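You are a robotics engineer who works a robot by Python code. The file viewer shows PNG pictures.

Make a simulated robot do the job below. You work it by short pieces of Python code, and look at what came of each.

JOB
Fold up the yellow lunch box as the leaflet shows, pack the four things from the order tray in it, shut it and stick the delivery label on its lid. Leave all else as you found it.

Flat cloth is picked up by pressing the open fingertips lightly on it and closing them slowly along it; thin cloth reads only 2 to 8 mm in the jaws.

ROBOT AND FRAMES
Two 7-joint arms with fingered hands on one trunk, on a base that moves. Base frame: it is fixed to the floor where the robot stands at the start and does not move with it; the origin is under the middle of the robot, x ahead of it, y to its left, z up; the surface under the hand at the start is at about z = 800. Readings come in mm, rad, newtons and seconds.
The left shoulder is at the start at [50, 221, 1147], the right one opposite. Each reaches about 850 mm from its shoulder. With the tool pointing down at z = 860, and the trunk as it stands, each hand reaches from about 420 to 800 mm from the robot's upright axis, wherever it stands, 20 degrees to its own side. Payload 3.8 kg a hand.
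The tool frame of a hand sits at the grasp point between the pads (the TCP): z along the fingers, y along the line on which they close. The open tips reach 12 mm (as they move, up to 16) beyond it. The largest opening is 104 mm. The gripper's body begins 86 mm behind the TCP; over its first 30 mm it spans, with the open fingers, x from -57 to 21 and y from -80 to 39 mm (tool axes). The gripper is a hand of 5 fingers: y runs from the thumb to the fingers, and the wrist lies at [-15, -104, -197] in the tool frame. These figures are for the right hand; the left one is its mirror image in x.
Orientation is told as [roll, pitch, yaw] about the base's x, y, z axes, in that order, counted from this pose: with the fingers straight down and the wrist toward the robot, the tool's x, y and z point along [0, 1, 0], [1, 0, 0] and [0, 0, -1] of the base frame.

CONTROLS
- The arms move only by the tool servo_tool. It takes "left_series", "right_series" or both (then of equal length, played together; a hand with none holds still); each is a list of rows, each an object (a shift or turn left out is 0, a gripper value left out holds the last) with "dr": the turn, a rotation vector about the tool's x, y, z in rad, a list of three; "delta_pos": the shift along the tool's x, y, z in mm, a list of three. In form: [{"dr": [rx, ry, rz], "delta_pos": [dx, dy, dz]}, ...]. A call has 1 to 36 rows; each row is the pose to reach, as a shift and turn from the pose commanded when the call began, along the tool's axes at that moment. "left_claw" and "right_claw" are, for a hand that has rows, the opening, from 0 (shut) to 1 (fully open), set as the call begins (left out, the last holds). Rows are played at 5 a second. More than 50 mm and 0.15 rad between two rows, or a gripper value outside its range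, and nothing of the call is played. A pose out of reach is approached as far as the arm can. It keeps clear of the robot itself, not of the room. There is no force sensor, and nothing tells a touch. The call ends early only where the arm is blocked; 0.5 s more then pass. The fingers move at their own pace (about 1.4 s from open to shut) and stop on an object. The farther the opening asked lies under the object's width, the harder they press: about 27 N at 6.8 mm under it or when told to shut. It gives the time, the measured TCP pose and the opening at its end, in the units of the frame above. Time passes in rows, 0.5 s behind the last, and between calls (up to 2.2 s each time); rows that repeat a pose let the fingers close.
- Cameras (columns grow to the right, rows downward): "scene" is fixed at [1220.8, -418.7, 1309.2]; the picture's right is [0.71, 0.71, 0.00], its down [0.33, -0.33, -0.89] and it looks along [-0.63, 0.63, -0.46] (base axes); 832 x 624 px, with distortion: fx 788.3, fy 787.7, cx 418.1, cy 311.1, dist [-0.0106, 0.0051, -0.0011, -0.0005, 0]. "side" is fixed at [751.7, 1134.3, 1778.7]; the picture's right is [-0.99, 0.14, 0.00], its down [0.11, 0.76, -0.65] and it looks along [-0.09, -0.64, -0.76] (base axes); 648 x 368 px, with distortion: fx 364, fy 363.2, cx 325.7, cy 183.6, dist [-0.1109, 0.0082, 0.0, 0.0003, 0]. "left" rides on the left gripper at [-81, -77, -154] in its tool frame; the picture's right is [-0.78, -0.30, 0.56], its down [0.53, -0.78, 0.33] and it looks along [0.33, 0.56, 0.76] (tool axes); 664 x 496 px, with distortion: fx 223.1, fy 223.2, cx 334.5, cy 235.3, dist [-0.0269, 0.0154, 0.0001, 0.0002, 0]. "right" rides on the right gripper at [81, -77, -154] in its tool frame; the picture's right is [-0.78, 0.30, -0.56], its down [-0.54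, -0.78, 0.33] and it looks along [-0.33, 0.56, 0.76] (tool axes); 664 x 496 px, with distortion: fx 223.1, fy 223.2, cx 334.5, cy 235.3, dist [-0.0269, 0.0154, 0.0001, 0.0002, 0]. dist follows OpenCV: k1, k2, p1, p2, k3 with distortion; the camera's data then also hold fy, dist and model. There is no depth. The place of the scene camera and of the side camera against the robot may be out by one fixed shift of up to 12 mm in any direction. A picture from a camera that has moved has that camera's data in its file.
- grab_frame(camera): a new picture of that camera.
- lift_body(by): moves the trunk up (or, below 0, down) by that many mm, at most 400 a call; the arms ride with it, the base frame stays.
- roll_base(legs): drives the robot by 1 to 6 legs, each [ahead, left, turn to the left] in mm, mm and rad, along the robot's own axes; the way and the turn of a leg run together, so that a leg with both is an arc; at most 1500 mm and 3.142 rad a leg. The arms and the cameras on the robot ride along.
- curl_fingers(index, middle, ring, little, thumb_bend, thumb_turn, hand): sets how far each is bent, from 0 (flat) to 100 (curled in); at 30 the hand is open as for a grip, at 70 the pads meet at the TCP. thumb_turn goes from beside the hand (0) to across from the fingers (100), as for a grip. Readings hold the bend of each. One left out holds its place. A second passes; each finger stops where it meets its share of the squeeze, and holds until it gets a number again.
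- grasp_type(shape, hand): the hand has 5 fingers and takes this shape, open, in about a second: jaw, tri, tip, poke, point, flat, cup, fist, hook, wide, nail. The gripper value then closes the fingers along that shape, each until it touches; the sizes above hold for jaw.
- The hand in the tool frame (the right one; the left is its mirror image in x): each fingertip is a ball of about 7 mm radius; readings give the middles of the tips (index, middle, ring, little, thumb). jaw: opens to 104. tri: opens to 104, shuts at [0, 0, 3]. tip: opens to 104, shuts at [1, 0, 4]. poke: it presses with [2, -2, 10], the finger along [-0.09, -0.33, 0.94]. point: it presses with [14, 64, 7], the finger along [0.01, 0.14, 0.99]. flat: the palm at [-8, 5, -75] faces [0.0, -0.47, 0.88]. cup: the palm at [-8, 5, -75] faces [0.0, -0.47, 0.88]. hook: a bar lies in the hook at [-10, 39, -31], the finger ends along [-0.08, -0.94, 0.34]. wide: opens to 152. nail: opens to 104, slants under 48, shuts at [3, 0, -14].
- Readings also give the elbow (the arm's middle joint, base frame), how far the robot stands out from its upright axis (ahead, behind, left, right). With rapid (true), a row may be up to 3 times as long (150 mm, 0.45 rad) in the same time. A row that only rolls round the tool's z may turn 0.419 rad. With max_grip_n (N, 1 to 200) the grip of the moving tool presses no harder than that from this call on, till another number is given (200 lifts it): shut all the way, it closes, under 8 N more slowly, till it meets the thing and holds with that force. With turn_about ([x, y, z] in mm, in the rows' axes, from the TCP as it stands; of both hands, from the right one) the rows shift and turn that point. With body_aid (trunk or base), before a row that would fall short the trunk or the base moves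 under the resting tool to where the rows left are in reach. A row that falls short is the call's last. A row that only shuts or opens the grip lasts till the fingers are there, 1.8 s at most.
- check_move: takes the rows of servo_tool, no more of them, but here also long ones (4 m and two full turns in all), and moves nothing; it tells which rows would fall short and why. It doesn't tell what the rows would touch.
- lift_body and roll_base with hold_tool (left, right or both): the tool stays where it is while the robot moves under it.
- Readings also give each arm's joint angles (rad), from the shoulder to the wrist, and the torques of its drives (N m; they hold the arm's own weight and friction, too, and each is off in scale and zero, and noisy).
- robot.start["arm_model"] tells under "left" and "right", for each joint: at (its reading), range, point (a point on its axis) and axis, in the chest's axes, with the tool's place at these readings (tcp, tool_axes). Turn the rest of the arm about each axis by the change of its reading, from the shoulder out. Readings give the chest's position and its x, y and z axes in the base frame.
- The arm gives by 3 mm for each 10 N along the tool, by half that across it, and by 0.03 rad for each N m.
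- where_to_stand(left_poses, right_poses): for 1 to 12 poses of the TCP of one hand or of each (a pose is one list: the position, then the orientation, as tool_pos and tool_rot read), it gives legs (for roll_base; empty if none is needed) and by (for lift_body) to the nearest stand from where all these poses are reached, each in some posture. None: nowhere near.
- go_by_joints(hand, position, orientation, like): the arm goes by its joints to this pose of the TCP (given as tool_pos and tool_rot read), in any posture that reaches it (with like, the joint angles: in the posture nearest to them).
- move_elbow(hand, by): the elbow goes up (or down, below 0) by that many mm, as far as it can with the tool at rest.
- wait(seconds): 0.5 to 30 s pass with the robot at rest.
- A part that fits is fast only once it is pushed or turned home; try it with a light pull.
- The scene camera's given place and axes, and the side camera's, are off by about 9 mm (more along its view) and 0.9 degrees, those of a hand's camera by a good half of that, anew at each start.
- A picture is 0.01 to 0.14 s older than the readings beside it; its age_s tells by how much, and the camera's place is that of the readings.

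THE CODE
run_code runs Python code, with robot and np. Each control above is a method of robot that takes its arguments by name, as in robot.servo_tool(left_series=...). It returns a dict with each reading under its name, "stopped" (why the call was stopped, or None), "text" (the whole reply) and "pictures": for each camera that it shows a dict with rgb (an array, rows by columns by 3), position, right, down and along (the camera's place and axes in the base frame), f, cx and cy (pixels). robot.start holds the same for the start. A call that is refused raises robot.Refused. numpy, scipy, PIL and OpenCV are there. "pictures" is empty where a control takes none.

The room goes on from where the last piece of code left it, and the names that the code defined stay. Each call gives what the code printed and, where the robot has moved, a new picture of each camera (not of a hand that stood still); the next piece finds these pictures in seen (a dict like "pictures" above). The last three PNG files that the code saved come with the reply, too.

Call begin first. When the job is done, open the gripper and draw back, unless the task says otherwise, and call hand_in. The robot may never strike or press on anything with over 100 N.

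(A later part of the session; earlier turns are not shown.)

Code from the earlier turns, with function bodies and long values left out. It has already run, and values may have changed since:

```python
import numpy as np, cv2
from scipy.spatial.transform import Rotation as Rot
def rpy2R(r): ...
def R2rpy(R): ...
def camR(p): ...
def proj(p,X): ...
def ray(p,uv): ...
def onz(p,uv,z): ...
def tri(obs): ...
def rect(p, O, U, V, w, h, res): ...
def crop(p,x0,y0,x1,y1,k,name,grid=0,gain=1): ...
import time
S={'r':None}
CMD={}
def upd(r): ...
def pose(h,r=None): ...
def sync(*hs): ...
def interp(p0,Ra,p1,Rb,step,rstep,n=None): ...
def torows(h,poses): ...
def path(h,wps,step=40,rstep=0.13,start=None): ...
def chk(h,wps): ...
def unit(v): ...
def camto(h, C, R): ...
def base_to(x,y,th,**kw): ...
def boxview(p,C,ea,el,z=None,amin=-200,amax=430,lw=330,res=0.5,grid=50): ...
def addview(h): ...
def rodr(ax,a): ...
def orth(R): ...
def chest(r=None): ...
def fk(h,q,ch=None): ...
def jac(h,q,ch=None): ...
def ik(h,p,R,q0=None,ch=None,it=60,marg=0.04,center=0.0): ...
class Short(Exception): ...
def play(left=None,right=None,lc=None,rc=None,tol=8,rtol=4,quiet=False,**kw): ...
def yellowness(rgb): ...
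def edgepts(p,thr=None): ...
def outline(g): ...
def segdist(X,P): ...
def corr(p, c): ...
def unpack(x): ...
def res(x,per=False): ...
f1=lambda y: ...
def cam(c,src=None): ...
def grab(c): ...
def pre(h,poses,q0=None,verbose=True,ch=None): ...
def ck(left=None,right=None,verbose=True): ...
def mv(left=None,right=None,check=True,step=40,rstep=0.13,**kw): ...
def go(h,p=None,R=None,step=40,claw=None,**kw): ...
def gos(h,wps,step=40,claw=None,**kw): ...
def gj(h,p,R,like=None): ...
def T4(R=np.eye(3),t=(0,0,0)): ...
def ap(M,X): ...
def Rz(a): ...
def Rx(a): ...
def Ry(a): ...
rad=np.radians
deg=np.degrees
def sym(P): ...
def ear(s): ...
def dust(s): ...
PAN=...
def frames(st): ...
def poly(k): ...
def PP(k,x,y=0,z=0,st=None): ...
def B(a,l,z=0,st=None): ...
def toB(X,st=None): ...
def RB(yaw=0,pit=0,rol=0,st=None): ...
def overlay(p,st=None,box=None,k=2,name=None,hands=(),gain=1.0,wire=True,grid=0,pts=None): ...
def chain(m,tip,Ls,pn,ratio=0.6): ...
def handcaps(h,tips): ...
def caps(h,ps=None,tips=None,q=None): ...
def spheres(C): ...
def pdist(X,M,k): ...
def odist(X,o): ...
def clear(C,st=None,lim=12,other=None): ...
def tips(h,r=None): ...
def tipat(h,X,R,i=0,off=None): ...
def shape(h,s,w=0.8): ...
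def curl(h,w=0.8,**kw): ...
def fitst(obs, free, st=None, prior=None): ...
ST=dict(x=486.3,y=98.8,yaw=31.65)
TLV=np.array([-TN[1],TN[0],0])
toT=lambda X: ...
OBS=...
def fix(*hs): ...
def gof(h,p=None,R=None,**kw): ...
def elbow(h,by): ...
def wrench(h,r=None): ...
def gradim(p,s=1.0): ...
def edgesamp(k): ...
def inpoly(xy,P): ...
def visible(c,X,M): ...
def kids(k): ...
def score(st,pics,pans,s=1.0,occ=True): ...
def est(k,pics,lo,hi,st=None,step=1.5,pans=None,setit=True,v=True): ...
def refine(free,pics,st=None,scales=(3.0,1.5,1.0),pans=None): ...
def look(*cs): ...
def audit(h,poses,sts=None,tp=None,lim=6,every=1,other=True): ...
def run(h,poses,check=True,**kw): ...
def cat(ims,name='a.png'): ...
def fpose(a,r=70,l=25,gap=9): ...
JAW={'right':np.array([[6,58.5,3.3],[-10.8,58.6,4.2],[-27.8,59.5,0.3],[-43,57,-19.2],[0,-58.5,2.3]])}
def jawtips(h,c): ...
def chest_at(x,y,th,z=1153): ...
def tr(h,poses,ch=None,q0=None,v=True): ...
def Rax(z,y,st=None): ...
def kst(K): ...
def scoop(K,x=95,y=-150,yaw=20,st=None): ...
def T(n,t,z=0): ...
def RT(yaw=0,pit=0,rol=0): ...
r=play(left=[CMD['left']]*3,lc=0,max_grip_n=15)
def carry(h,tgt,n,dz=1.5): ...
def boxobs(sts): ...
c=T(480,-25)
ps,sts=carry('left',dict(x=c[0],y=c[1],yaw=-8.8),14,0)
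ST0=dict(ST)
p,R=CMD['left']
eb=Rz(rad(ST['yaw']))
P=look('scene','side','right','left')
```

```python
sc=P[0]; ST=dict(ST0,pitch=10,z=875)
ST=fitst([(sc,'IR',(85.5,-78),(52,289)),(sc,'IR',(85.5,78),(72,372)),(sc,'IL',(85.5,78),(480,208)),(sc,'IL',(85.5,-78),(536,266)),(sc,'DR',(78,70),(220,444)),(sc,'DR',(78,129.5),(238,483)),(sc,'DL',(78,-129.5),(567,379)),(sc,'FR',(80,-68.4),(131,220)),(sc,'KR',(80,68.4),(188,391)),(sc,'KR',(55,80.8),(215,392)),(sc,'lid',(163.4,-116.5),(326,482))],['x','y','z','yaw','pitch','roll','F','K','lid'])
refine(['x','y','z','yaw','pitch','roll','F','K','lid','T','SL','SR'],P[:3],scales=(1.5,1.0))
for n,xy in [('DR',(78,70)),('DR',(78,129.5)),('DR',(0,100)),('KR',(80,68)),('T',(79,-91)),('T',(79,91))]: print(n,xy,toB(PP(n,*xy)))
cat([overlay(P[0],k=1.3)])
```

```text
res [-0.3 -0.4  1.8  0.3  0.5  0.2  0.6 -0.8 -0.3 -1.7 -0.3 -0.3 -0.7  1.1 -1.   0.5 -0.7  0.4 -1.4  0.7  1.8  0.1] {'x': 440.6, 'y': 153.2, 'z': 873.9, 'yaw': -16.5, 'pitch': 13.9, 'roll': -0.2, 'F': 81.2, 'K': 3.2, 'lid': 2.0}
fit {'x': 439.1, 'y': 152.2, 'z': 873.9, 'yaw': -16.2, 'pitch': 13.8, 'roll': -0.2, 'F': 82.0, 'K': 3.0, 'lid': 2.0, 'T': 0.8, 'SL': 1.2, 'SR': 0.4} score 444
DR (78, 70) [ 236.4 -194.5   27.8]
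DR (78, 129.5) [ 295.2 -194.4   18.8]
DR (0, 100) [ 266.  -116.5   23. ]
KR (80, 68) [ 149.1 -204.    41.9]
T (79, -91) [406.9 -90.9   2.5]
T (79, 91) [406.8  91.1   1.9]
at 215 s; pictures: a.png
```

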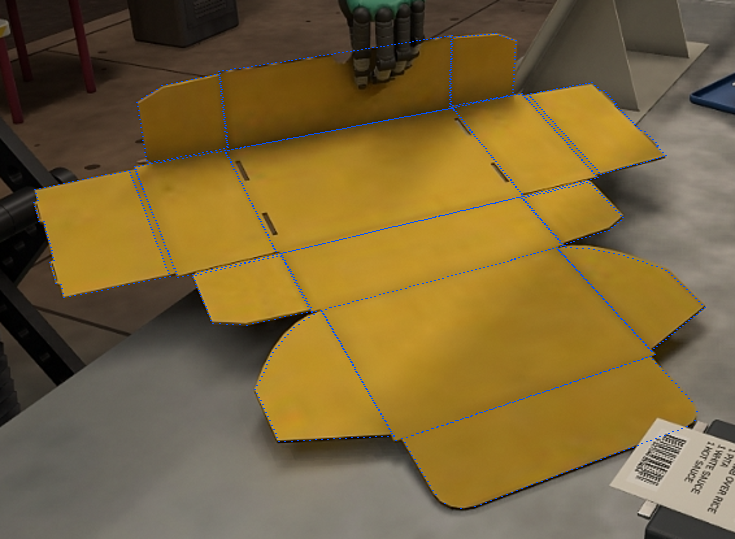

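```python
p,R=CMD['left']; eb=Rz(rad(ST['yaw']))
run('left',[(p+eb@[2.2*k,0,11*k],rodr(eb[:,1],rad(1.2*k))@R) for k in range(1,6)],check=False)
P=look('scene','side','right'); 
c=B(12,0); ST.update(x=c[0],y=c[1],z=ST['z']+45,pitch=20.2)
refine(['x','y','z','yaw','pitch','roll','F','K','lid'],P,scales=(4.0,2.0,1.0))
for n,xy in [('DR',(78,70)),('DR',(78,129.5)),('DR',(0,100)),('KR',(80,68)),('T',(79,-91))]: print(n,xy,toB(PP(n,*xy)))
Rs=Rax([np.sin(rad(10)),np.cos(rad(10)),0],[0,0,-1]); tm=JAW['right'][1]
a0=toB(PP('DR',78,100))[0]
pA=tipat('right',B(a0-15,-260,90),Rs,off=tm); pB=tipat('right',B(a0-12,-230,13),Rs,off=tm); pC=tipat('right',B(a0+3,-145,13),Rs,off=tm)
pp=path('right',[pA,pB,pC]); audit('right',pp,lim=10); pre('right',pp); ck(right=pp)
cat([overlay(P[0],k=1.3)])
```

```text
left at [ 387.6  191.8 1008.3] err [ 0.1  0.8 -0.2] rot [-0.2  0.1 -0.2] gap 0.0 t 218.7
fit {'x': np.float64(440.6), 'y': np.float64(151.4), 'z': 919.9, 'yaw': -16.4, 'pitch': 20.1, 'roll': -0.2, 'F': 80.0, 'K': 2.9, 'lid': 1.6} score 480
DR (78, 70) [ 229.7 -194.5   47.3]
DR (78, 129.5) [ 287.  -194.4   31.3]
DR (0, 100) [ 258.5 -116.5   39. ]
KR (80, 68) [ 144.6 -204.    71.5]
T (79, -91) [396.  -90.9   1.8]
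audit right {'table': (-1.1, 'middle1', 24), 'DR': (-0.4, 'index1', 27)}
right worst [0.0, 0.0, 21.0] q end [0.66, 0.16, -0.0, 1.08, 0.87, -1.06, 2.16]
at 221 s; pictures: scene, left, side, a.png
```

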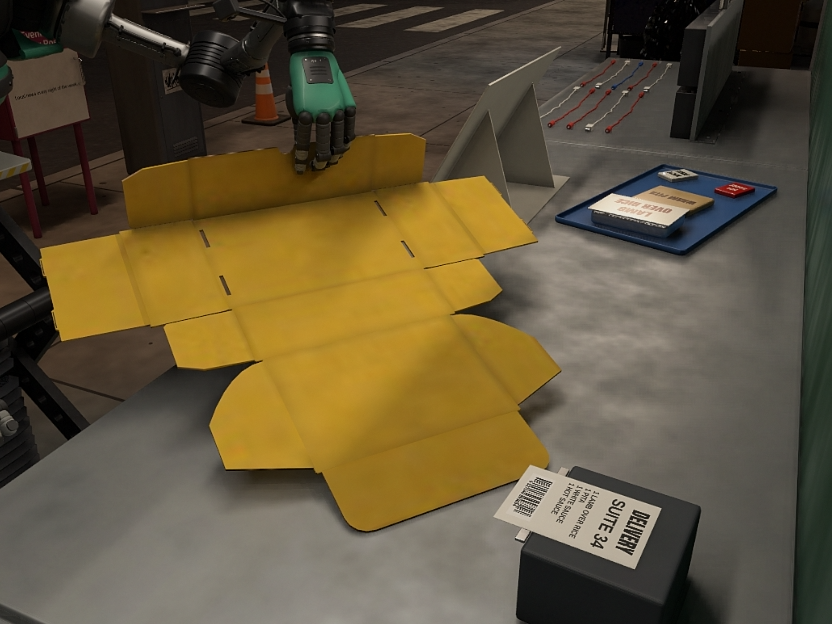

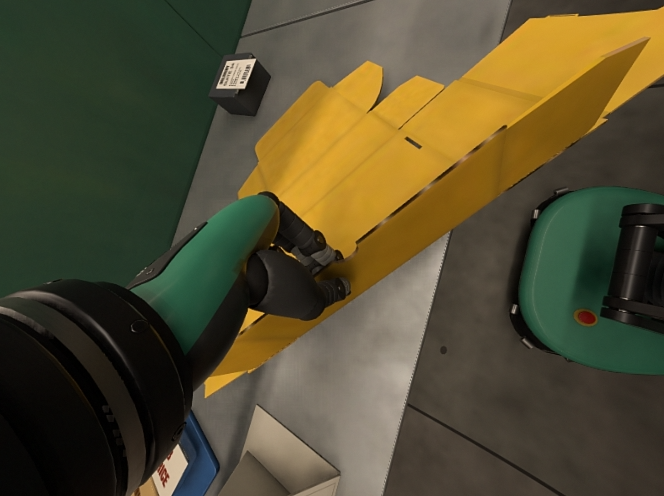

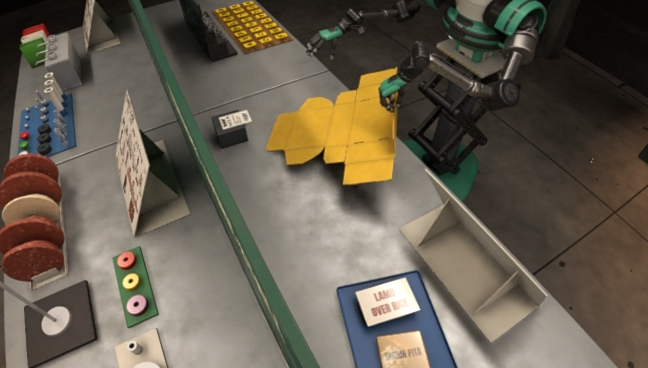

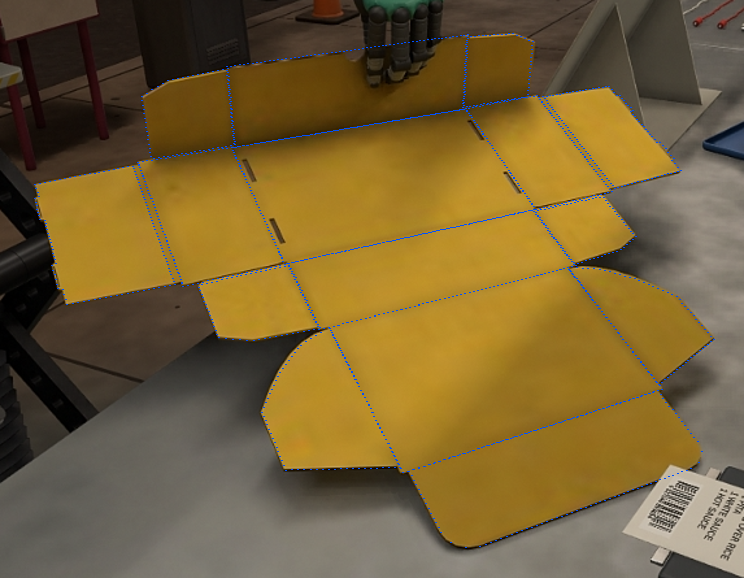

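```python
Rs=Rax([np.sin(rad(8)),np.cos(rad(8)),-0.10],[0,0,-1])
pA=tipat('right',B(a0-22,-260,90),Rs,off=tm); pB=tipat('right',B(a0-20,-235,15),Rs,off=tm); pC=tipat('right',B(a0-12,-152,14.5),Rs,off=tm)
pp=path('right',[pA,pB,pC]); audit('right',pp,lim=10)
w,Q=pre('right',pp); print([clear(caps('right',pp[i],q=Q[i]),lim=40) for i in (len(pp)//2,-1)])
gof('right',*pA)
print(S['r']['right_elbow'],S['r']['right_joint angles'])
go('right',*pB,step=20,check=False); print(toB(tips('right')))
go('right',*pC,step=15,check=False); print(toB(tips('right')))
```

```text
audit right {'table': (1.9, 'middle2', 25), 'DR': (0.0, 'index1', 25)}
right worst [0.01, 0.0, 20.0] q end [0.66, 0.17, -0.04, 1.15, 0.79, -1.16, 2.25]
[{}, {'lid': (36.2, 'index3'), 'DR': (0.0, 'index1'), 'table': (1.9, 'middle2')}]
right at [ 605.9 -168.8  948.5] err [ 0.9 -1.1 -0.2] rot [ 0.1 -0.  -0. ] gap 97.1 t 229.2
[208.1, -363.5, 950.8] [0.494, 0.201, 0.241, 1.593, 0.778, -1.536, 2.269]
right at [ 614.6 -146.6  875. ] err [ 0.7 -2.3  1.3] rot [ 0.2 -0.1  0. ] gap 97.1 t 230.5
[[ 256.3 -240.5   17.8]
 [ 239.4 -237.    15.8]
 [ 222.3 -239.    15.4]
 [ 204.7 -255.7   20.2]
 [ 251.8 -230.2  135.4]]
right at [646.2 -67.2 875.6] err [ 1.2 -0.3  2.4] rot [ 0.2 -0.1 -0.2] gap 98.0 t 232.3
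[[ 264.2 -155.6   16.9]
 [ 247.3 -151.9   16.4]
 [ 230.3 -153.8   16. ]
 [ 212.5 -170.4   20.8]
 [ 259.8 -145.1  136. ]]
at 232 s; pictures: scene, right, side
```

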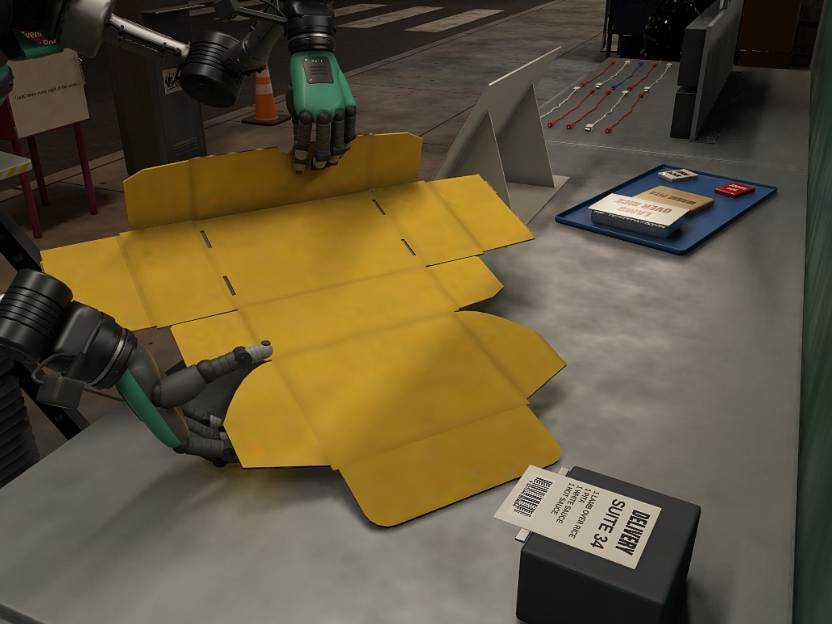

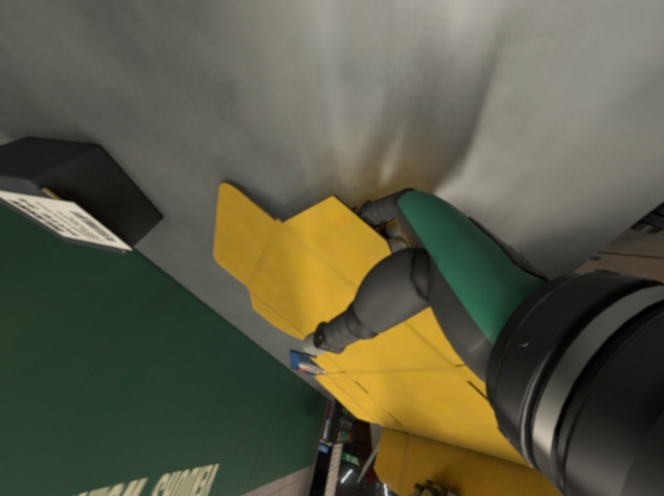

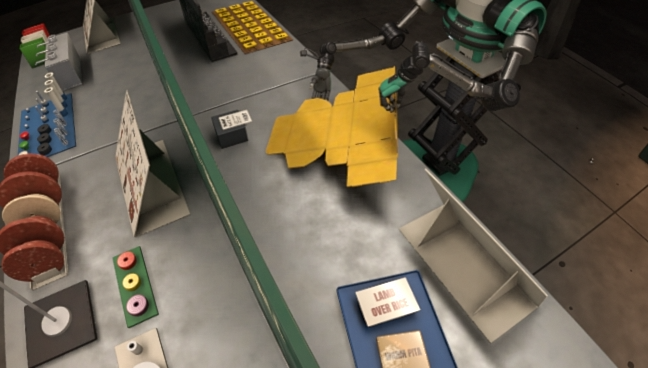

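```python
p,R=CMD['right']; eb=Rz(rad(ST['yaw']))
play(right=[(p+[0,0,-1],R)]*4,rc=0.55)
P=look('scene','side','right'); ST['yaw']+=2
refine(['x','y','z','yaw','pitch','roll','F','K','lid','DR'],P,scales=(4.0,2.0,1.0))
M=frames(ST); print(ap(np.linalg.inv(M['DR']),tips('right')),toB(tips('right')),S['r']['right_fingertips'])
cat([overlay(P[0],k=1.3,hands=[caps('right')])])
```

```text
right at [645.4 -68.7 873.9] err [ 0.4 -1.8  1.7] rot [ 0.2 -0.1 -0.2] gap 34.7 t 233.6
fit {'x': np.float64(440.6), 'y': np.float64(140.4), 'z': 924.4, 'yaw': -20.4, 'pitch': 17.6, 'roll': -5.3, 'F': 79.2, 'K': 1.9, 'lid': 0.2, 'DR': -0.4} score 471
[[  6.5 109.1 -10. ]
 [  7.   94.7 -17.1]
 [  8.6  81.3 -30.3]
 [ 20.9  65.3 -36.5]
 [ 15.6  99.2  15.9]] [[ 269.5 -122.7   47. ]
 [ 253.8 -123.8   44.2]
 [ 237.5 -126.6   35.2]
 [ 220.7 -139.5   34.5]
 [ 267.3 -129.6   75.2]] [[4.7, 26.5, 5.0], [-10.9, 29.6, 3.0], [-27.0, 38.9, -0.1], [-42.8, 40.9, -14.0], [2.9, -0.9, -4.7]]
at 234 s; pictures: scene, right, side, a.png
```

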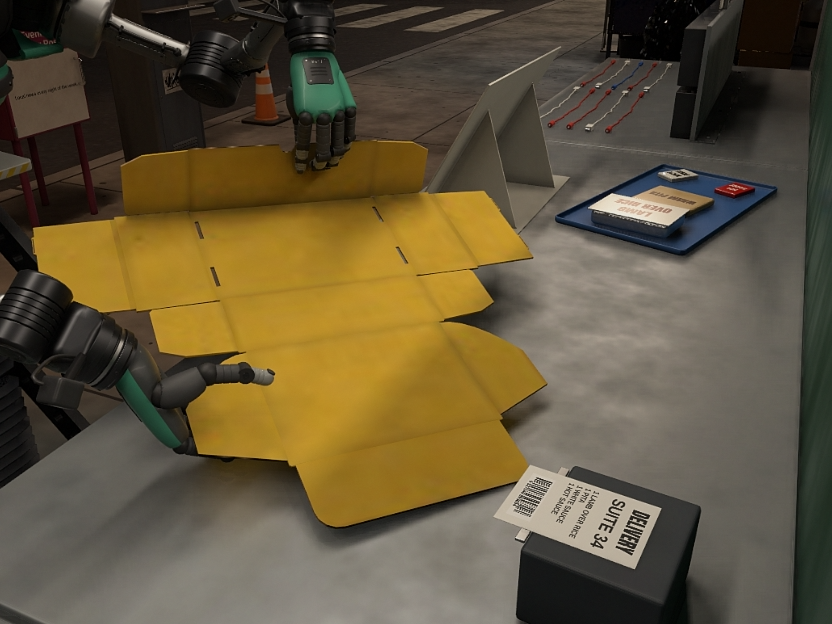

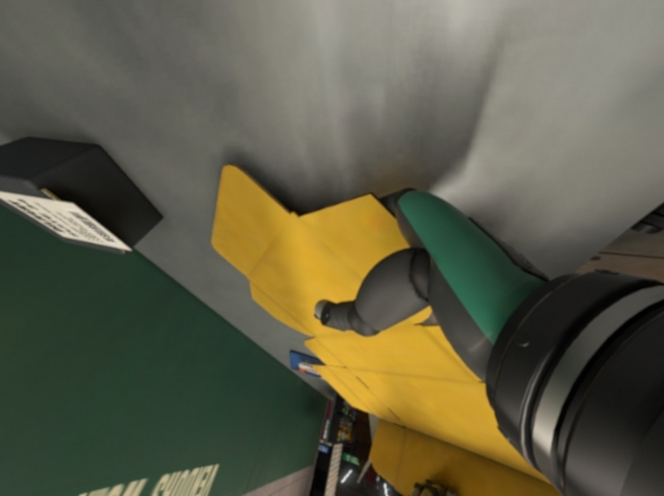

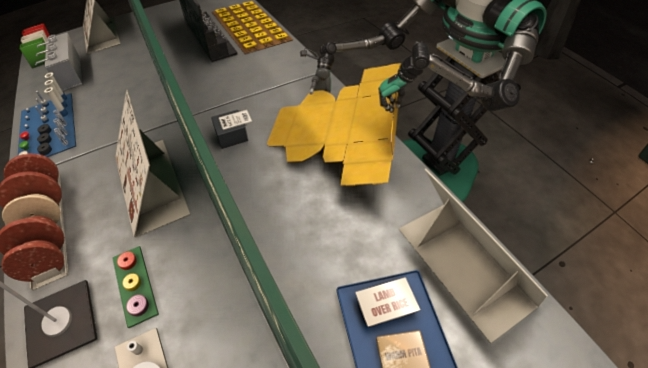

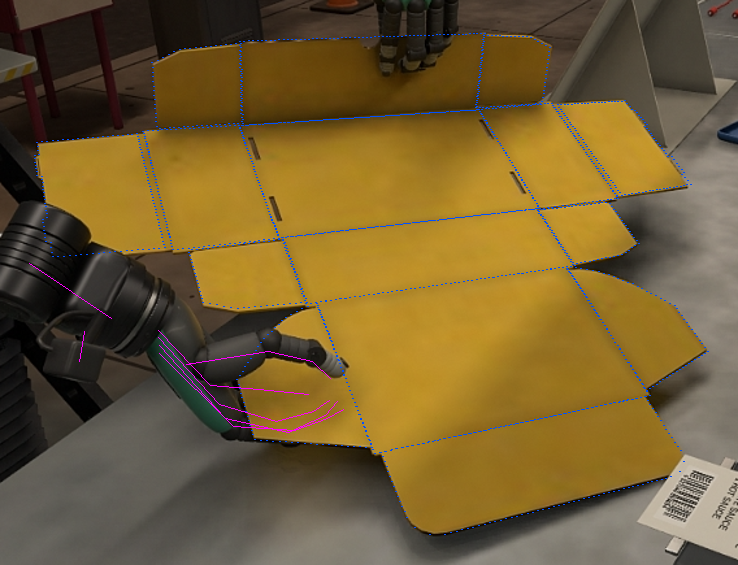

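```python
p,R=CMD['left']; eb=Rz(rad(ST['yaw'])); c=B(262,0,57); print(toB(p),toB(PP('F',0,0)))
ps=[]
for k in range(1,15):
    Rk=rodr(eb[:,1],-rad(24.0*k/14)); ps.append((c+Rk@(p-c),Rk@R))
print(toB(ps[-1][0]))
run('left',ps)
r=play(left=[CMD['left']]*4,lc=0.4,max_grip_n=200)
P=look('scene','side','right'); c=B(-4,0); ST.update(x=c[0],y=c[1],z=814,pitch=-8,roll=-3,F=88,K=0,lid=0)
refine(['x','y','z','yaw','pitch','roll','F','K','lid','DR','SL'],P,scales=(6.0,4.0,2.0,1.0))
M=frames(ST); print(ap(np.linalg.inv(M['DR']),tips('right')),toB(tips('right')),S['r']['right_fingertips'],toB(tips('left')))
cat([overlay(P[0],k=1.3)])
```

```text
[-67.4  29.1 208.5] [-80.5   0.  150. ]
[-100.5   29.1   61.4]
left at [357.1 202.8 861.6] err [0.6 0.2 0.2] rot [-0.2  0.1 -0.1] gap 0.0 t 237.2
left at [357.2 202.6 861.1] err [ 0.7  0.  -0.3] rot [-0.3  0.2 -0.2] gap 41.7 t 239.3
fit {'x': np.float64(437.4), 'y': np.float64(146.7), 'z': 820.5, 'yaw': -20.5, 'pitch': -6.2, 'roll': -5.2, 'F': 84.8, 'K': -0.6, 'lid': -2.2, 'DR': 2.8, 'SL': 2.8} score 317
[[  9.6 107.  -19.2]
 [  8.2  90.1 -17.2]
 [ 11.3  72.3 -17.2]
 [ 22.1  57.1 -18. ]
 [ 13.9 105.8  53.5]] [[ 276.8 -128.8   37.4]
 [ 259.7 -127.    38.1]
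 [ 242.  -130.    37.5]
 [ 226.7 -140.7   37.3]
 [ 271.2 -122.9  109.8]] [[6.4, 35.8, 4.0], [-10.7, 35.0, 4.5], [-28.2, 36.0, 0.3], [-42.7, 37.3, -11.4], [0.5, -36.8, 2.7]] [[ -66.5   17.1   62.4]
 [ -65.4   33.4   61.9]
 [ -65.    48.8   65.9]
 [ -64.4   66.1   76.3]
 [-123.2   25.9   52.5]]
at 239 s; pictures: scene, right, left, side, a.png
```

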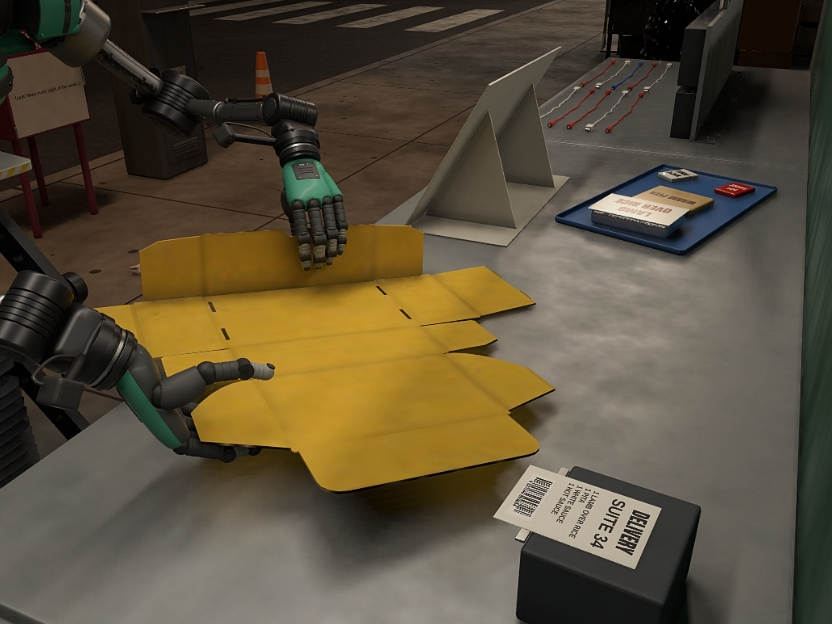

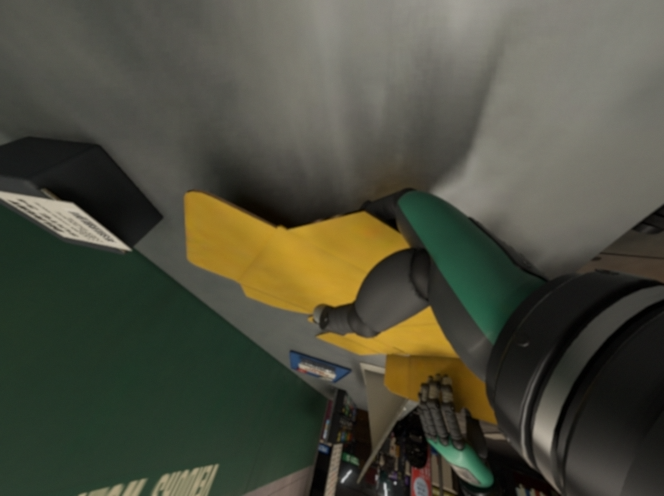

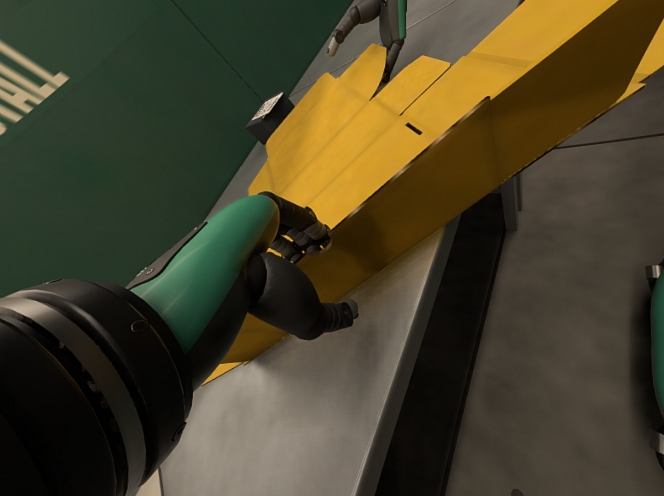

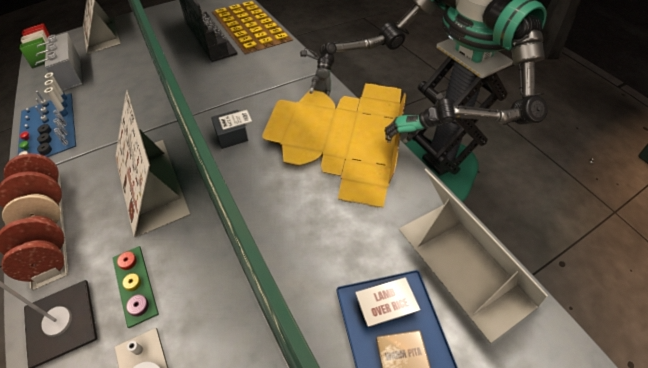

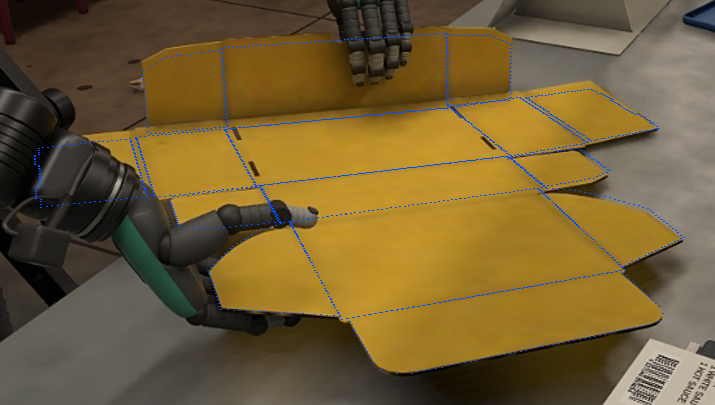

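```python
sc=P[0]
ST=fitst([(sc,'IL',(85.5,78),(484,266)),(sc,'IL',(85.5,-78),(535,304)),(sc,'FR',(80,-68.4),(140,250)),(sc,'FR',(80,-5),(143,298)),(sc,'FL',(80,68.4),(423,233)),(sc,'KL',(80,-68.4),(497,340)),(sc,'DL',(78,-129.5),(554,390)),(sc,'DR',(78,129.5),(200,440)),(sc,'lid',(163.4,-116.5),(293,450))],['x','y','z','yaw','pitch','roll','F','SL'],st=dict(ST,K=0,lid=0))
refine(['x','y','z','yaw','pitch','roll','F','K','lid','DR','SL'],P,scales=(2.0,1.0))
print([toB(PP('base',a,l)) for a in(-84.5,84.5) for l in (-127,127)], toT(B(0,0)))
STt=dict(ST)
ST.update(z=801.2,pitch=0,roll=0,SL=0,K=6,lid=5,DR=5,F=87)
for a in (-10,0,10):
    print(a,clear(caps('left',(B(a,25,13),RB(-60,0,6)),JAW['left']),dict(ST,K=90,lid=17),25))
tr('left',[(B(0,25,13),RB(-60,0,6))],q0=S['r']['left_joint angles'])
cat([overlay(P[0],STt,k=1.3)])
```

```text
res [-0.5  1.8  0.8 -1.6 -0.2 -0.1  0.3 -1.1 -0.3  1.3  0.2 -1.5 -0.2  0.4  0.5  1.  -0.6 -0.2] {'x': 434.2, 'y': 149.7, 'z': 823.1, 'yaw': -20.8, 'pitch': -3.4, 'roll': -6.0, 'F': 82.4, 'SL': 3.9}
fit {'x': 434.7, 'y': 148.2, 'z': 823.1, 'yaw': -20.5, 'pitch': -3.5, 'roll': -5.4, 'F': 84.8, 'K': 0, 'lid': 0.2, 'DR': 4.0, 'SL': 2.7} score 400
[array([ -85.1, -126.4,   29.8]), array([-83.6, 126.4,   5.9]), array([  83.6, -126.4,   40.3]), array([ 85.1, 126.4,  16.4])] [458.9 -19.  800. ]
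-10 {'base': (-0.3, 'index3'), 'F': (25.0, 'thumb1'), 'K': (22.5, 'little3'), 'table': (1.9, 'index3')}
0 {'base': (-0.3, 'index3'), 'K': (12.5, 'little3'), 'lid': (23.3, 'palm'), 'table': (1.9, 'index3')}
10 {'base': (-0.3, 'index3'), 'K': (2.5, 'little3'), 'lid': (13.7, 'palm'), 'table': (1.9, 'index3')}
left err 0.0 margin 0.61 elbow z 1059 [1.1, 0.3, -0.8, 0.7, 1.4, -1.4, -1.7] [1.1, 0.3, -0.8, 0.7, 1.4, -1.4, -1.7]
at 239 s; pictures: a.png
```

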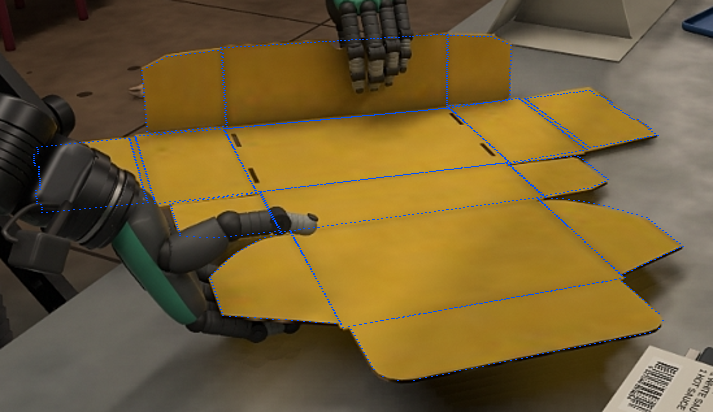

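```python
Rh=RB(-55,0,3)
print(clear(caps('left',(B(-8,22,13),Rh),JAW['left']),dict(ST,K=90,lid=17),25))
p,R=CMD['left']
go('left',p+Rz(rad(ST['yaw']))@[-6,0,70],None,check=False); sync('left')
gos('left',[(B(-8,22,130),Rh)],claw=1.0)
gof('left',B(-8,22,50),Rh)
go('left',B(-8,22,7),Rh,step=8,check=False,tol=12)
print(toB(tips('left')))
P=look('scene','side','right','left')
refine(['x','y','yaw','F','K','lid','DR'],P[:3],scales=(4.0,2.0,1.0))
M=frames(ST); print(ap(np.linalg.inv(M['DR']),tips('right')))
cat([overlay(P[0],k=1.3)])
```

```text
{'base': (-0.0, 'middle3'), 'K': (17.3, 'little3'), 'table': (2.2, 'middle3')}
left at [352.5 205.9 931.8] err [1.6 1.2 0.4] rot [-0.2  0.1 -0.1] gap 41.7 t 240.2
left at [434.  171.9 928.6] err [-0.9  0.3 -1.4] rot [-0.3 -0.1 -0. ] gap 95.6 t 242.0
left at [436.9 170.8 850.7] err [ 2.  -0.8  0.7] rot [-0.  -0.1 -0. ] gap 95.6 t 243.9
left at [436.  171.  812.6] err [ 1.1 -0.6  5.6] rot [-0.7 -0.6  0. ] gap 94.4 t 245.7
[[ 22.6 -30.    9.4]
 [ 36.8 -19.9  11.4]
 [ 50.  -11.2  15.4]
 [ 60.3  -0.3  34.7]
 [-41.2  70.8  10.6]]
fit {'x': 444.2, 'y': 152.7, 'yaw': -17.5, 'F': 82.2, 'K': 4.0, 'lid': 5, 'DR': 8.2} score 203
[[ 36.1  96.9   9.1]
 [ 34.   80.4  12.8]
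 [ 36.1  62.4  13.7]
 [ 47.3  46.1  14. ]
 [ 40.2 103.   81.5]]
at 246 s; pictures: scene, left, side, a.png
```

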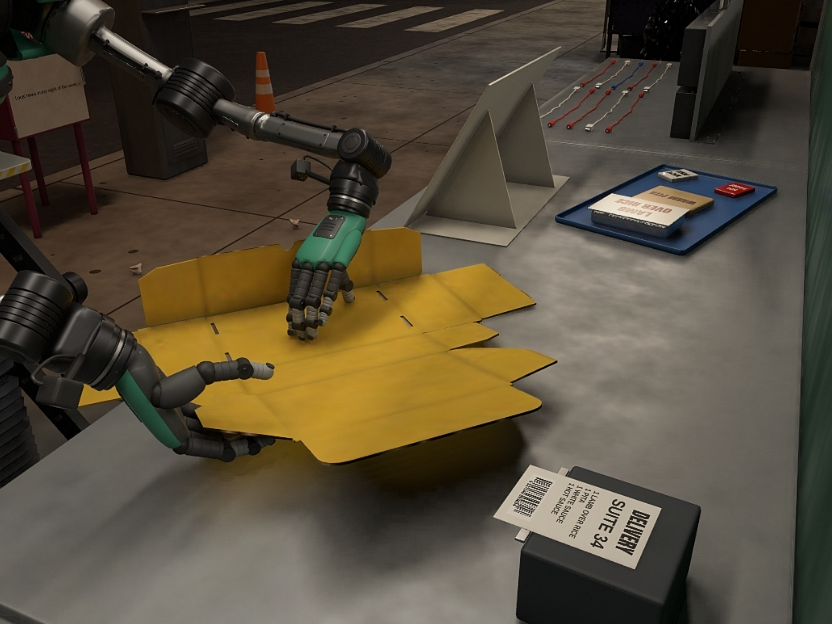

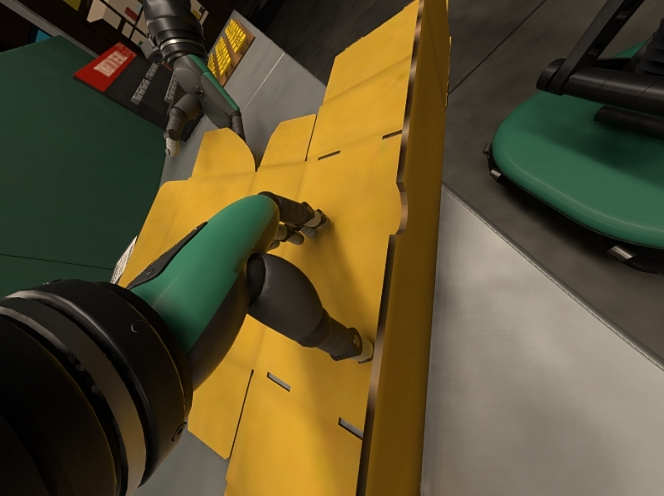

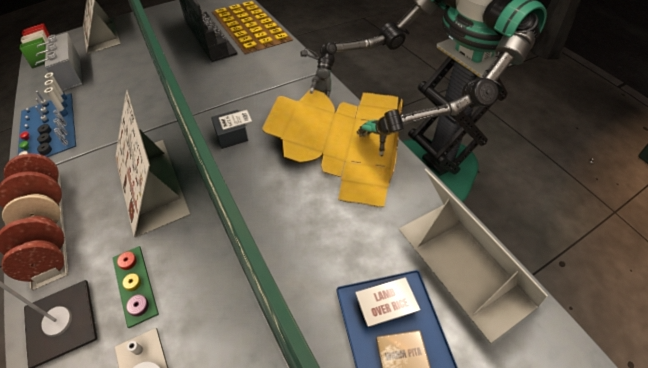

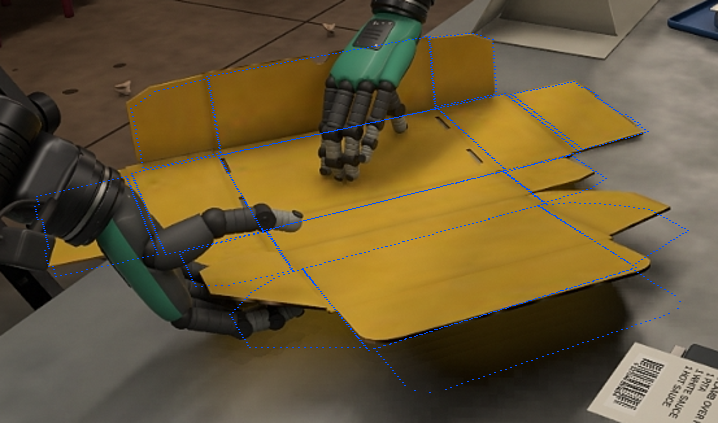

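```python
lib6=r'''
def ymask(p):
    b=cv2.GaussianBlur(p['rgb'].astype(np.float32),(0,0),0.6); R_,G_,B_=b[...,0],b[...,1],b[...,2]
    return ((R_-B_)>0.58*R_)&(G_>0.58*R_)&(G_<0.95*R_)&(R_>50)
def wmap(p,hc=None):
    if '_w' not in p:
        y=ymask(p); w=np.where(y,1.,-1.).astype(np.float32); occ=np.zeros(y.shape,np.uint8)
        X,Rr,_=spheres(p.get('_hc') or allcaps()); uv=proj(p,X); dz=(X-p['position'])@p['along']
        for u,r,z in zip(uv,Rr,dz):
            if z>20 and u[0]>-9000: cv2.circle(occ,(int(u[0]),int(u[1])),int((r+5)*p['f']/z),1,-1)
        w[(occ>0)&~y]=0
        b=p['rgb'].astype(float); dy=(b[...,0]-b[...,2]>0.5*b[...,0])&~y; w[dy]=np.maximum(w[dy],-0.3)
        p['_w']=w
    return p['_w']
def allcaps(): return caps('left',q=S['r']['left_joint angles'])+caps('right',q=S['r']['right_joint angles'])
def sil(st,pics):
    M=frames(st); tot=0
    PL=[ap(M[k],poly(k)) for k in PAN]; X=np.vstack(PL); ix=np.cumsum([len(a) for a in PL])[:-1]
    for p in pics:
        w=wmap(p); m=np.zeros(w.shape,np.uint8)
        for uv in np.split(proj(p,X),ix):
            if uv.min()>-3000 and uv.max()<4000: cv2.fillPoly(m,[np.round(uv*16).astype(np.int32)],1,shift=4)
        tot+=cv2.mean(w,m)[0]*cv2.countNonZero(m)*(788/p['f'])**1.0
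    return tot
def gfit(free,pics,st=None,sig=1.0,gens=22,pop=36,fine=True,seed=0):
    st=st if st is not None else ST; rng=np.random.default_rng(seed)
    u={'x':6,'y':6,'z':5,'yaw':2.5,'pitch':2.5,'roll':2.5}
    m=np.array([st.get(k,801.2 if k=='z' else 0) for k in free],float); s=np.array([u.get(k,8) for k in free])*sig; m0=m.copy(); s0=s.copy()
    f=lambda x:sil(dict(st,**dict(zip(free,x))),pics)-15*(((x-m0)/s0)**2).sum()
    C=np.diag(s**2); best=(f(m),m)
    for g in range(gens):
        X=rng.multivariate_normal(m,C,pop); v=np.array([f(x) for x in X]); o=np.argsort(-v)[:pop//4]
        if v[o[0]]>best[0]: best=(v[o[0]],X[o[0]])
        d=X[o]-m; C=0.6*C+0.4*(d.T@d)/len(o); m=X[o].mean(0)
    if f(m)>best[0]: best=(f(m),m)
    st.update({k:round(float(v),1) for k,v in zip(free,best[1])})
    if fine: refine(free,pics,st,scales=(1.5,1.0))
    else: print('gfit',{k:st[k] for k in free})
    return st
def look(*cs):
    P=[grab(c) for c in (cs or ('scene','side','left','right'))]; hc=allcaps()
    for p in P: p['_hc']=hc
    return P
'''
open('lib6.py','w').write(lib6); exec(lib6)
t0=time.time(); ST.update(K=12,lid=6)
gfit(['x','y','yaw','F','K','lid','DR'],P[:2]); print(time.time()-t0)
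M=frames(ST); print(ap(np.linalg.inv(M['DR']),tips('right')))
cat([overlay(P[0],k=1.3)])
```

```text
fit {'x': 436.5, 'y': 147.7, 'yaw': -19.9, 'F': 81.9, 'K': 11.9, 'lid': 3.7, 'DR': 17.2} score 273
5.409204721450806
[[ 11.7 107.5 -16.2]
 [ 11.4  91.4 -10.6]
 [ 15.   73.7  -8.3]
 [ 27.2  58.2  -8.3]
 [ 26.9 121.6  53.6]]
at 246 s; pictures: a.png
```

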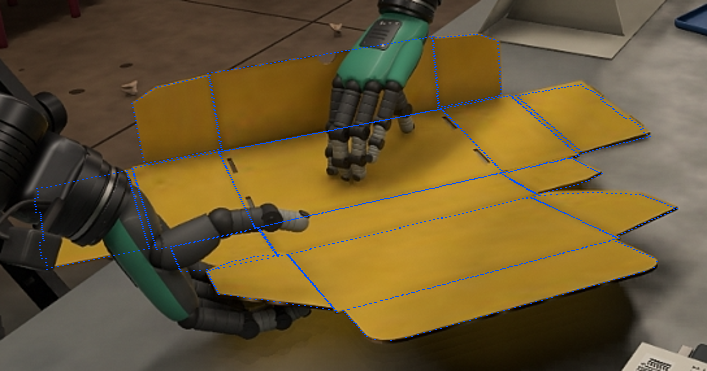

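```python
tm=np.array(S['r']['right_fingertips'][1])
def kst(K,lid=None): return dict(ST,K=K,lid=min(15,3.7+(K-12)*0.6) if lid is None else lid,DR=5)
def scoop(K,lid=None):
    st=kst(K,lid); M=frames(st)['lid']; X=ap(M,[91,-126,-8.5]); w=min(1,(K-12)/14)
    z=unit([np.sin(rad(8))*(1-w),1,-0.1+0.27*w]); y=np.array([0,0,-1.]); y=unit(y-z*(y@z))
    return tipat('right',X,M[:3,:3]@np.array([np.cross(y,z),y,z]).T,off=tm)
Ks=list(range(14,93,3)); ps=[scoop(k) for k in Ks]
print(toB(ps[0][0]),toB(CMD['right'][0]),deg(Rot.from_matrix(ps[0][1]@CMD['right'][1].T).magnitude()))
audit('right',ps,[kst(k) for k in Ks]); tr('right',ps,q0=S['r']['right_joint angles']); print(boxobs([kst(k) for k in Ks]))
run('right',[scoop(k) for k in range(14,57,3)])
P=look('scene','side'); ST=kst(56)
gfit(['x','y','yaw','F','K','lid','DR'],P[:2])
M=frames(ST); print(ap(np.linalg.inv(M['DR']),tips('right')))
cat([overlay(P[0],k=1.3)])
```

```text
[ 255.7 -129.6   80.2] [ 269.1 -130.8   72.2] 19.385742784384913
audit right {'lid': (4.5, 'middle3', 0), 'DR': (-6.0, 'little1', 0)}
right err 0.0 margin 0.54 elbow z 910 [0.5, 0.1, -0.1, 1.4, 0.6, -0.9, 2.2] [-0.1, 0.1, -0.4, 2.0, 0.1, -0.1, 1.3]
{'leaflet': 94, 'printer': 78, 'wall': 243, 'label': 61}
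right at [523.4 -32.3 978.1] err [-0.3 -3.5  0.8] rot [ 0.3  0.1 -0. ] gap 58.0 t 252.4
fit {'x': 434.8, 'y': 148.0, 'yaw': -20.0, 'F': 84.5, 'K': 56.2, 'lid': 11.6, 'DR': 7.5} score 237
[[ 11.7 110.1  -7.5]
 [ 11.8  93.4  -9. ]
 [ 14.1  75.5 -10.5]
 [ 25.3  61.7 -18.1]
 [ 34.5 100.4  61. ]]
at 253 s; pictures: scene, right, side, a.png
```

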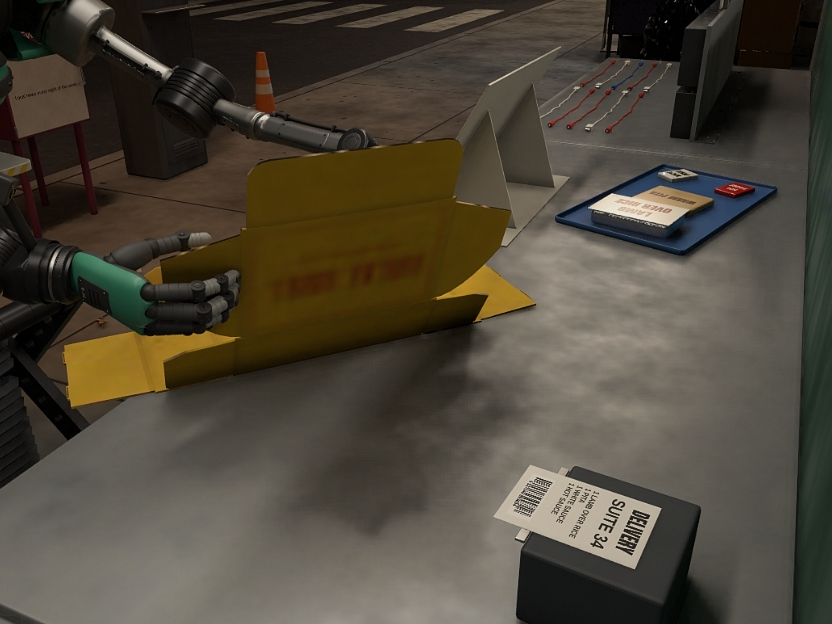

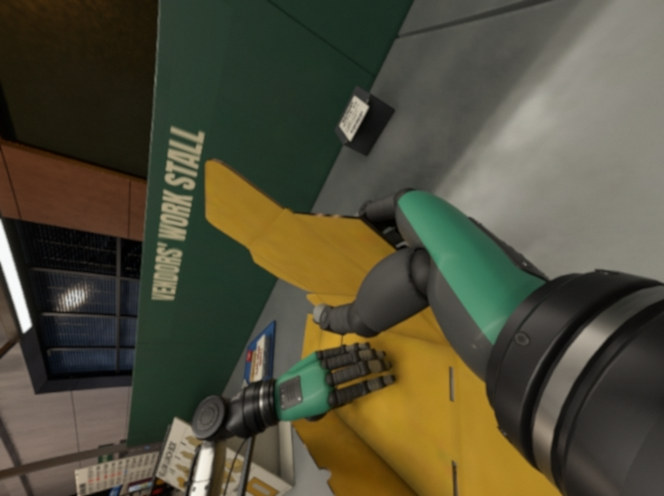

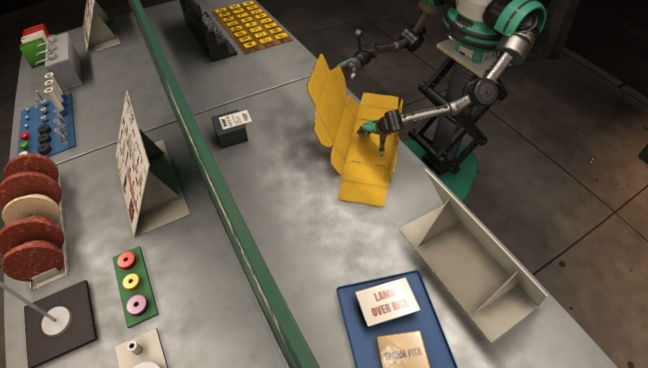

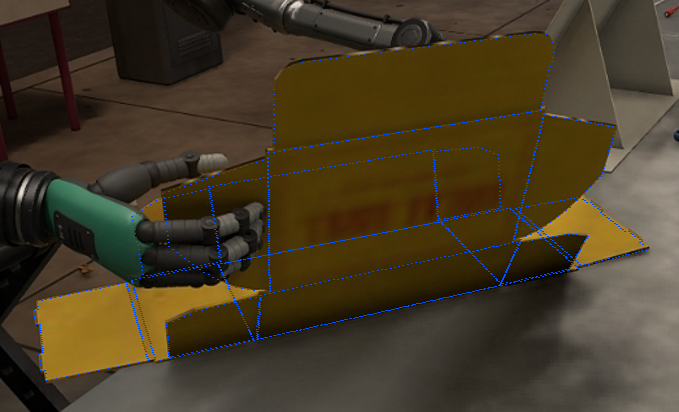

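```python
for K in (90,95,100): print(K,clear(caps('left',q=S['r']['left_joint angles']),kst(K,12),25))
Ks=list(range(59,96,3)); ps=[scoop(k,12) for k in Ks]
audit('right',ps,[kst(k,12) for k in Ks])
run('right',ps)
P=look('scene','side'); ST=kst(95,12)
gfit(['x','y','yaw','K','lid','DR'],P[:2]); im1=overlay(P[0],k=1.0)
run('right',[scoop(k,max(0,12-(95-k)*0.4)) for k in range(92,55,-4)],check=False)
P=look('scene','side'); ST=kst(62,0); ST['DR']=0
gfit(['x','y','yaw','F','K','lid','DR'],P[:2])
M=frames(ST); print(ap(np.linalg.inv(M['DR']),tips('right')))
cat([im1,overlay(P[0],k=1.0)])
```

```text
90 {'base': (0.4, 'index3'), 'K': (15.2, 'little3'), 'table': (2.6, 'index3')}
95 {'base': (0.4, 'index3'), 'K': (12.1, 'little3'), 'lid': (19.4, 'palm'), 'table': (2.6, 'index3')}
100 {'base': (0.4, 'index3'), 'K': (8.9, 'little3'), 'lid': (9.6, 'palm'), 'table': (2.6, 'index3')}
audit right {'lid': (5.4, 'index3', 0), 'DR': (2.0, 'index3', 0)}
right at [409.4  10.6 977.2] err [-0.5 -1.4 -0. ] rot [ 0.2 -0.1  0.1] gap 57.3 t 258.0
fit {'x': 435.1, 'y': 148.9, 'yaw': -20.1, 'K': 97.5, 'lid': 6.2, 'DR': 4.8} score 307
right at [546.  -38.2 974.1] err [-0.8 -1.1  2.8] rot [ 0.3 -0.3  0.3] gap 57.7 t 262.8
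fit {'x': 433.1, 'y': 148.7, 'yaw': -19.9, 'F': 83.4, 'K': 57.3, 'lid': 2.7, 'DR': 5.3} score 246
[[  8.9 109.3 -18.8]
 [  9.4  93.2 -18.5]
 [ 11.9  75.3 -17.8]
 [ 23.6  60.9 -23.3]
 [ 29.5 108.9  50.9]]
at 263 s; pictures: scene, right, side, a.png
```

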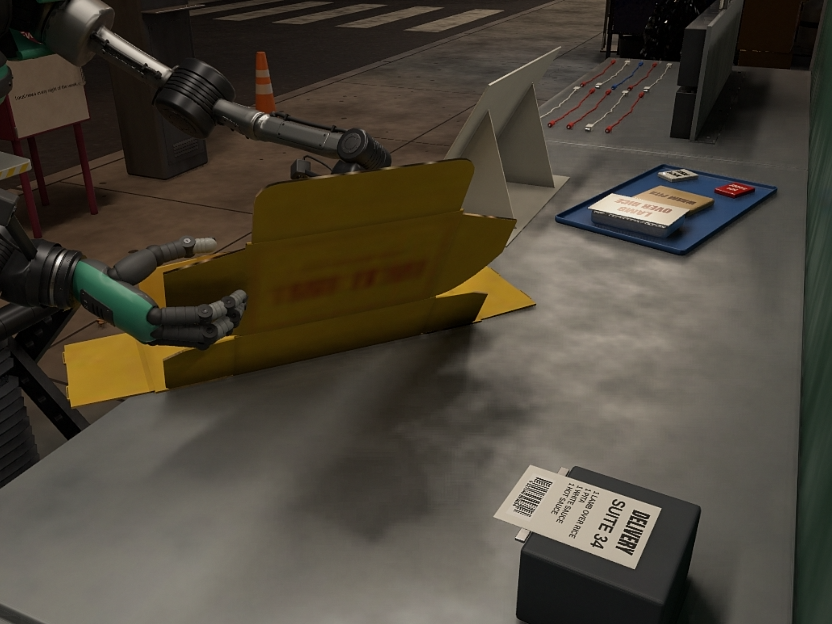

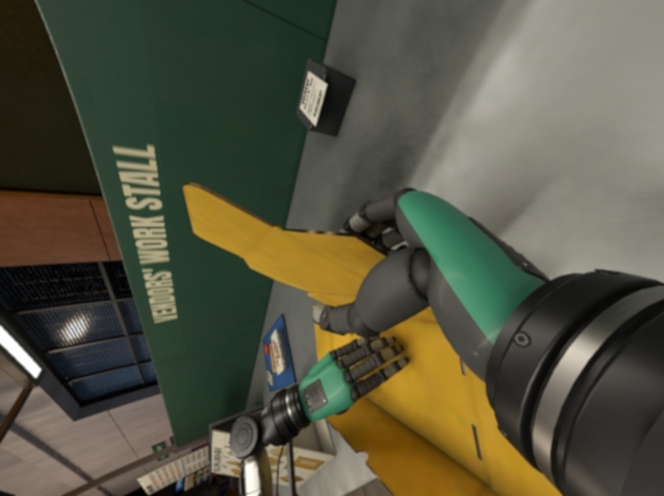

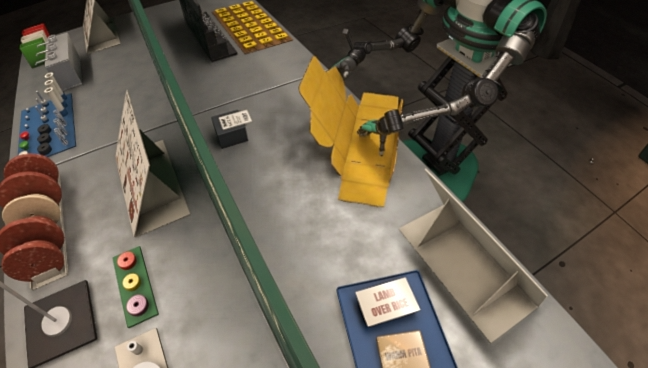

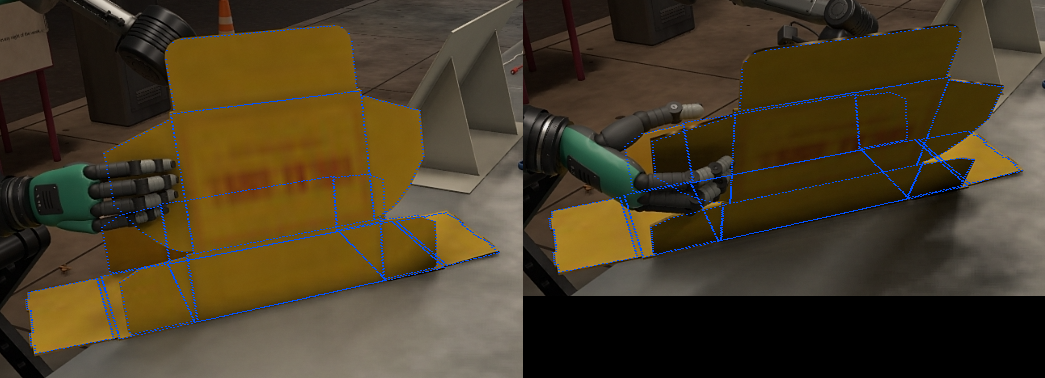

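```python
p,R=CMD['right']; eb=Rz(rad(ST['yaw']))
gos('right',[(p+eb@[0,-110,5],None),(T(520,-560,200),RT(30,-20))],step=30)
ST.update(K=57,lid=1,DR=0,F=84)
p,R=CMD['left']; go('left',p+[0,0,2],None,check=False,tol=12)
c=T(468,-100); ps,sts=carry('left',dict(x=c[0],y=c[1],yaw=0),14,0); print(boxobs(sts))
run('left',ps,tol=12); ST.update(sts[-1])
P=look('scene','side'); gfit(['x','y','yaw','F','K','lid'],P,sig=1.5); print(toT(B(0,0)),toB(tips('left')))
cat([overlay(P[0],k=1.0)])
```

```text
right at [ 687.  -335.3 1000.1] err [-0.3 -1.2  0.1] rot [ 0.3 -0.4  0. ] gap 57.7 t 268.5
left at [436.2 168.5 813. ] err [ 1.3 -3.1  4. ] rot [-0.8 -0.5  0.1] gap 100.1 t 268.9
{'leaflet': 94, 'printer': 256, 'wall': 323, 'label': 232}
left at [465.2  96.8 813.2] err [-1.2 -1.4  4.2] rot [-0.5 -0.2  0.1] gap 101.9 t 272.2
fit {'x': 459.0, 'y': 126.6, 'yaw': -19.6, 'F': 83.6, 'K': 56.0, 'lid': -7.5} score 207
[473.7 -48.  800. ] [[ 60.4 -65.4   9.7]
 [ 70.8 -51.3  10. ]
 [ 80.9 -38.4  15.2]
 [ 86.6 -25.   34.7]
 [-33.2   9.   10.7]]
at 272 s; pictures: scene, right, left, side, a.png
```

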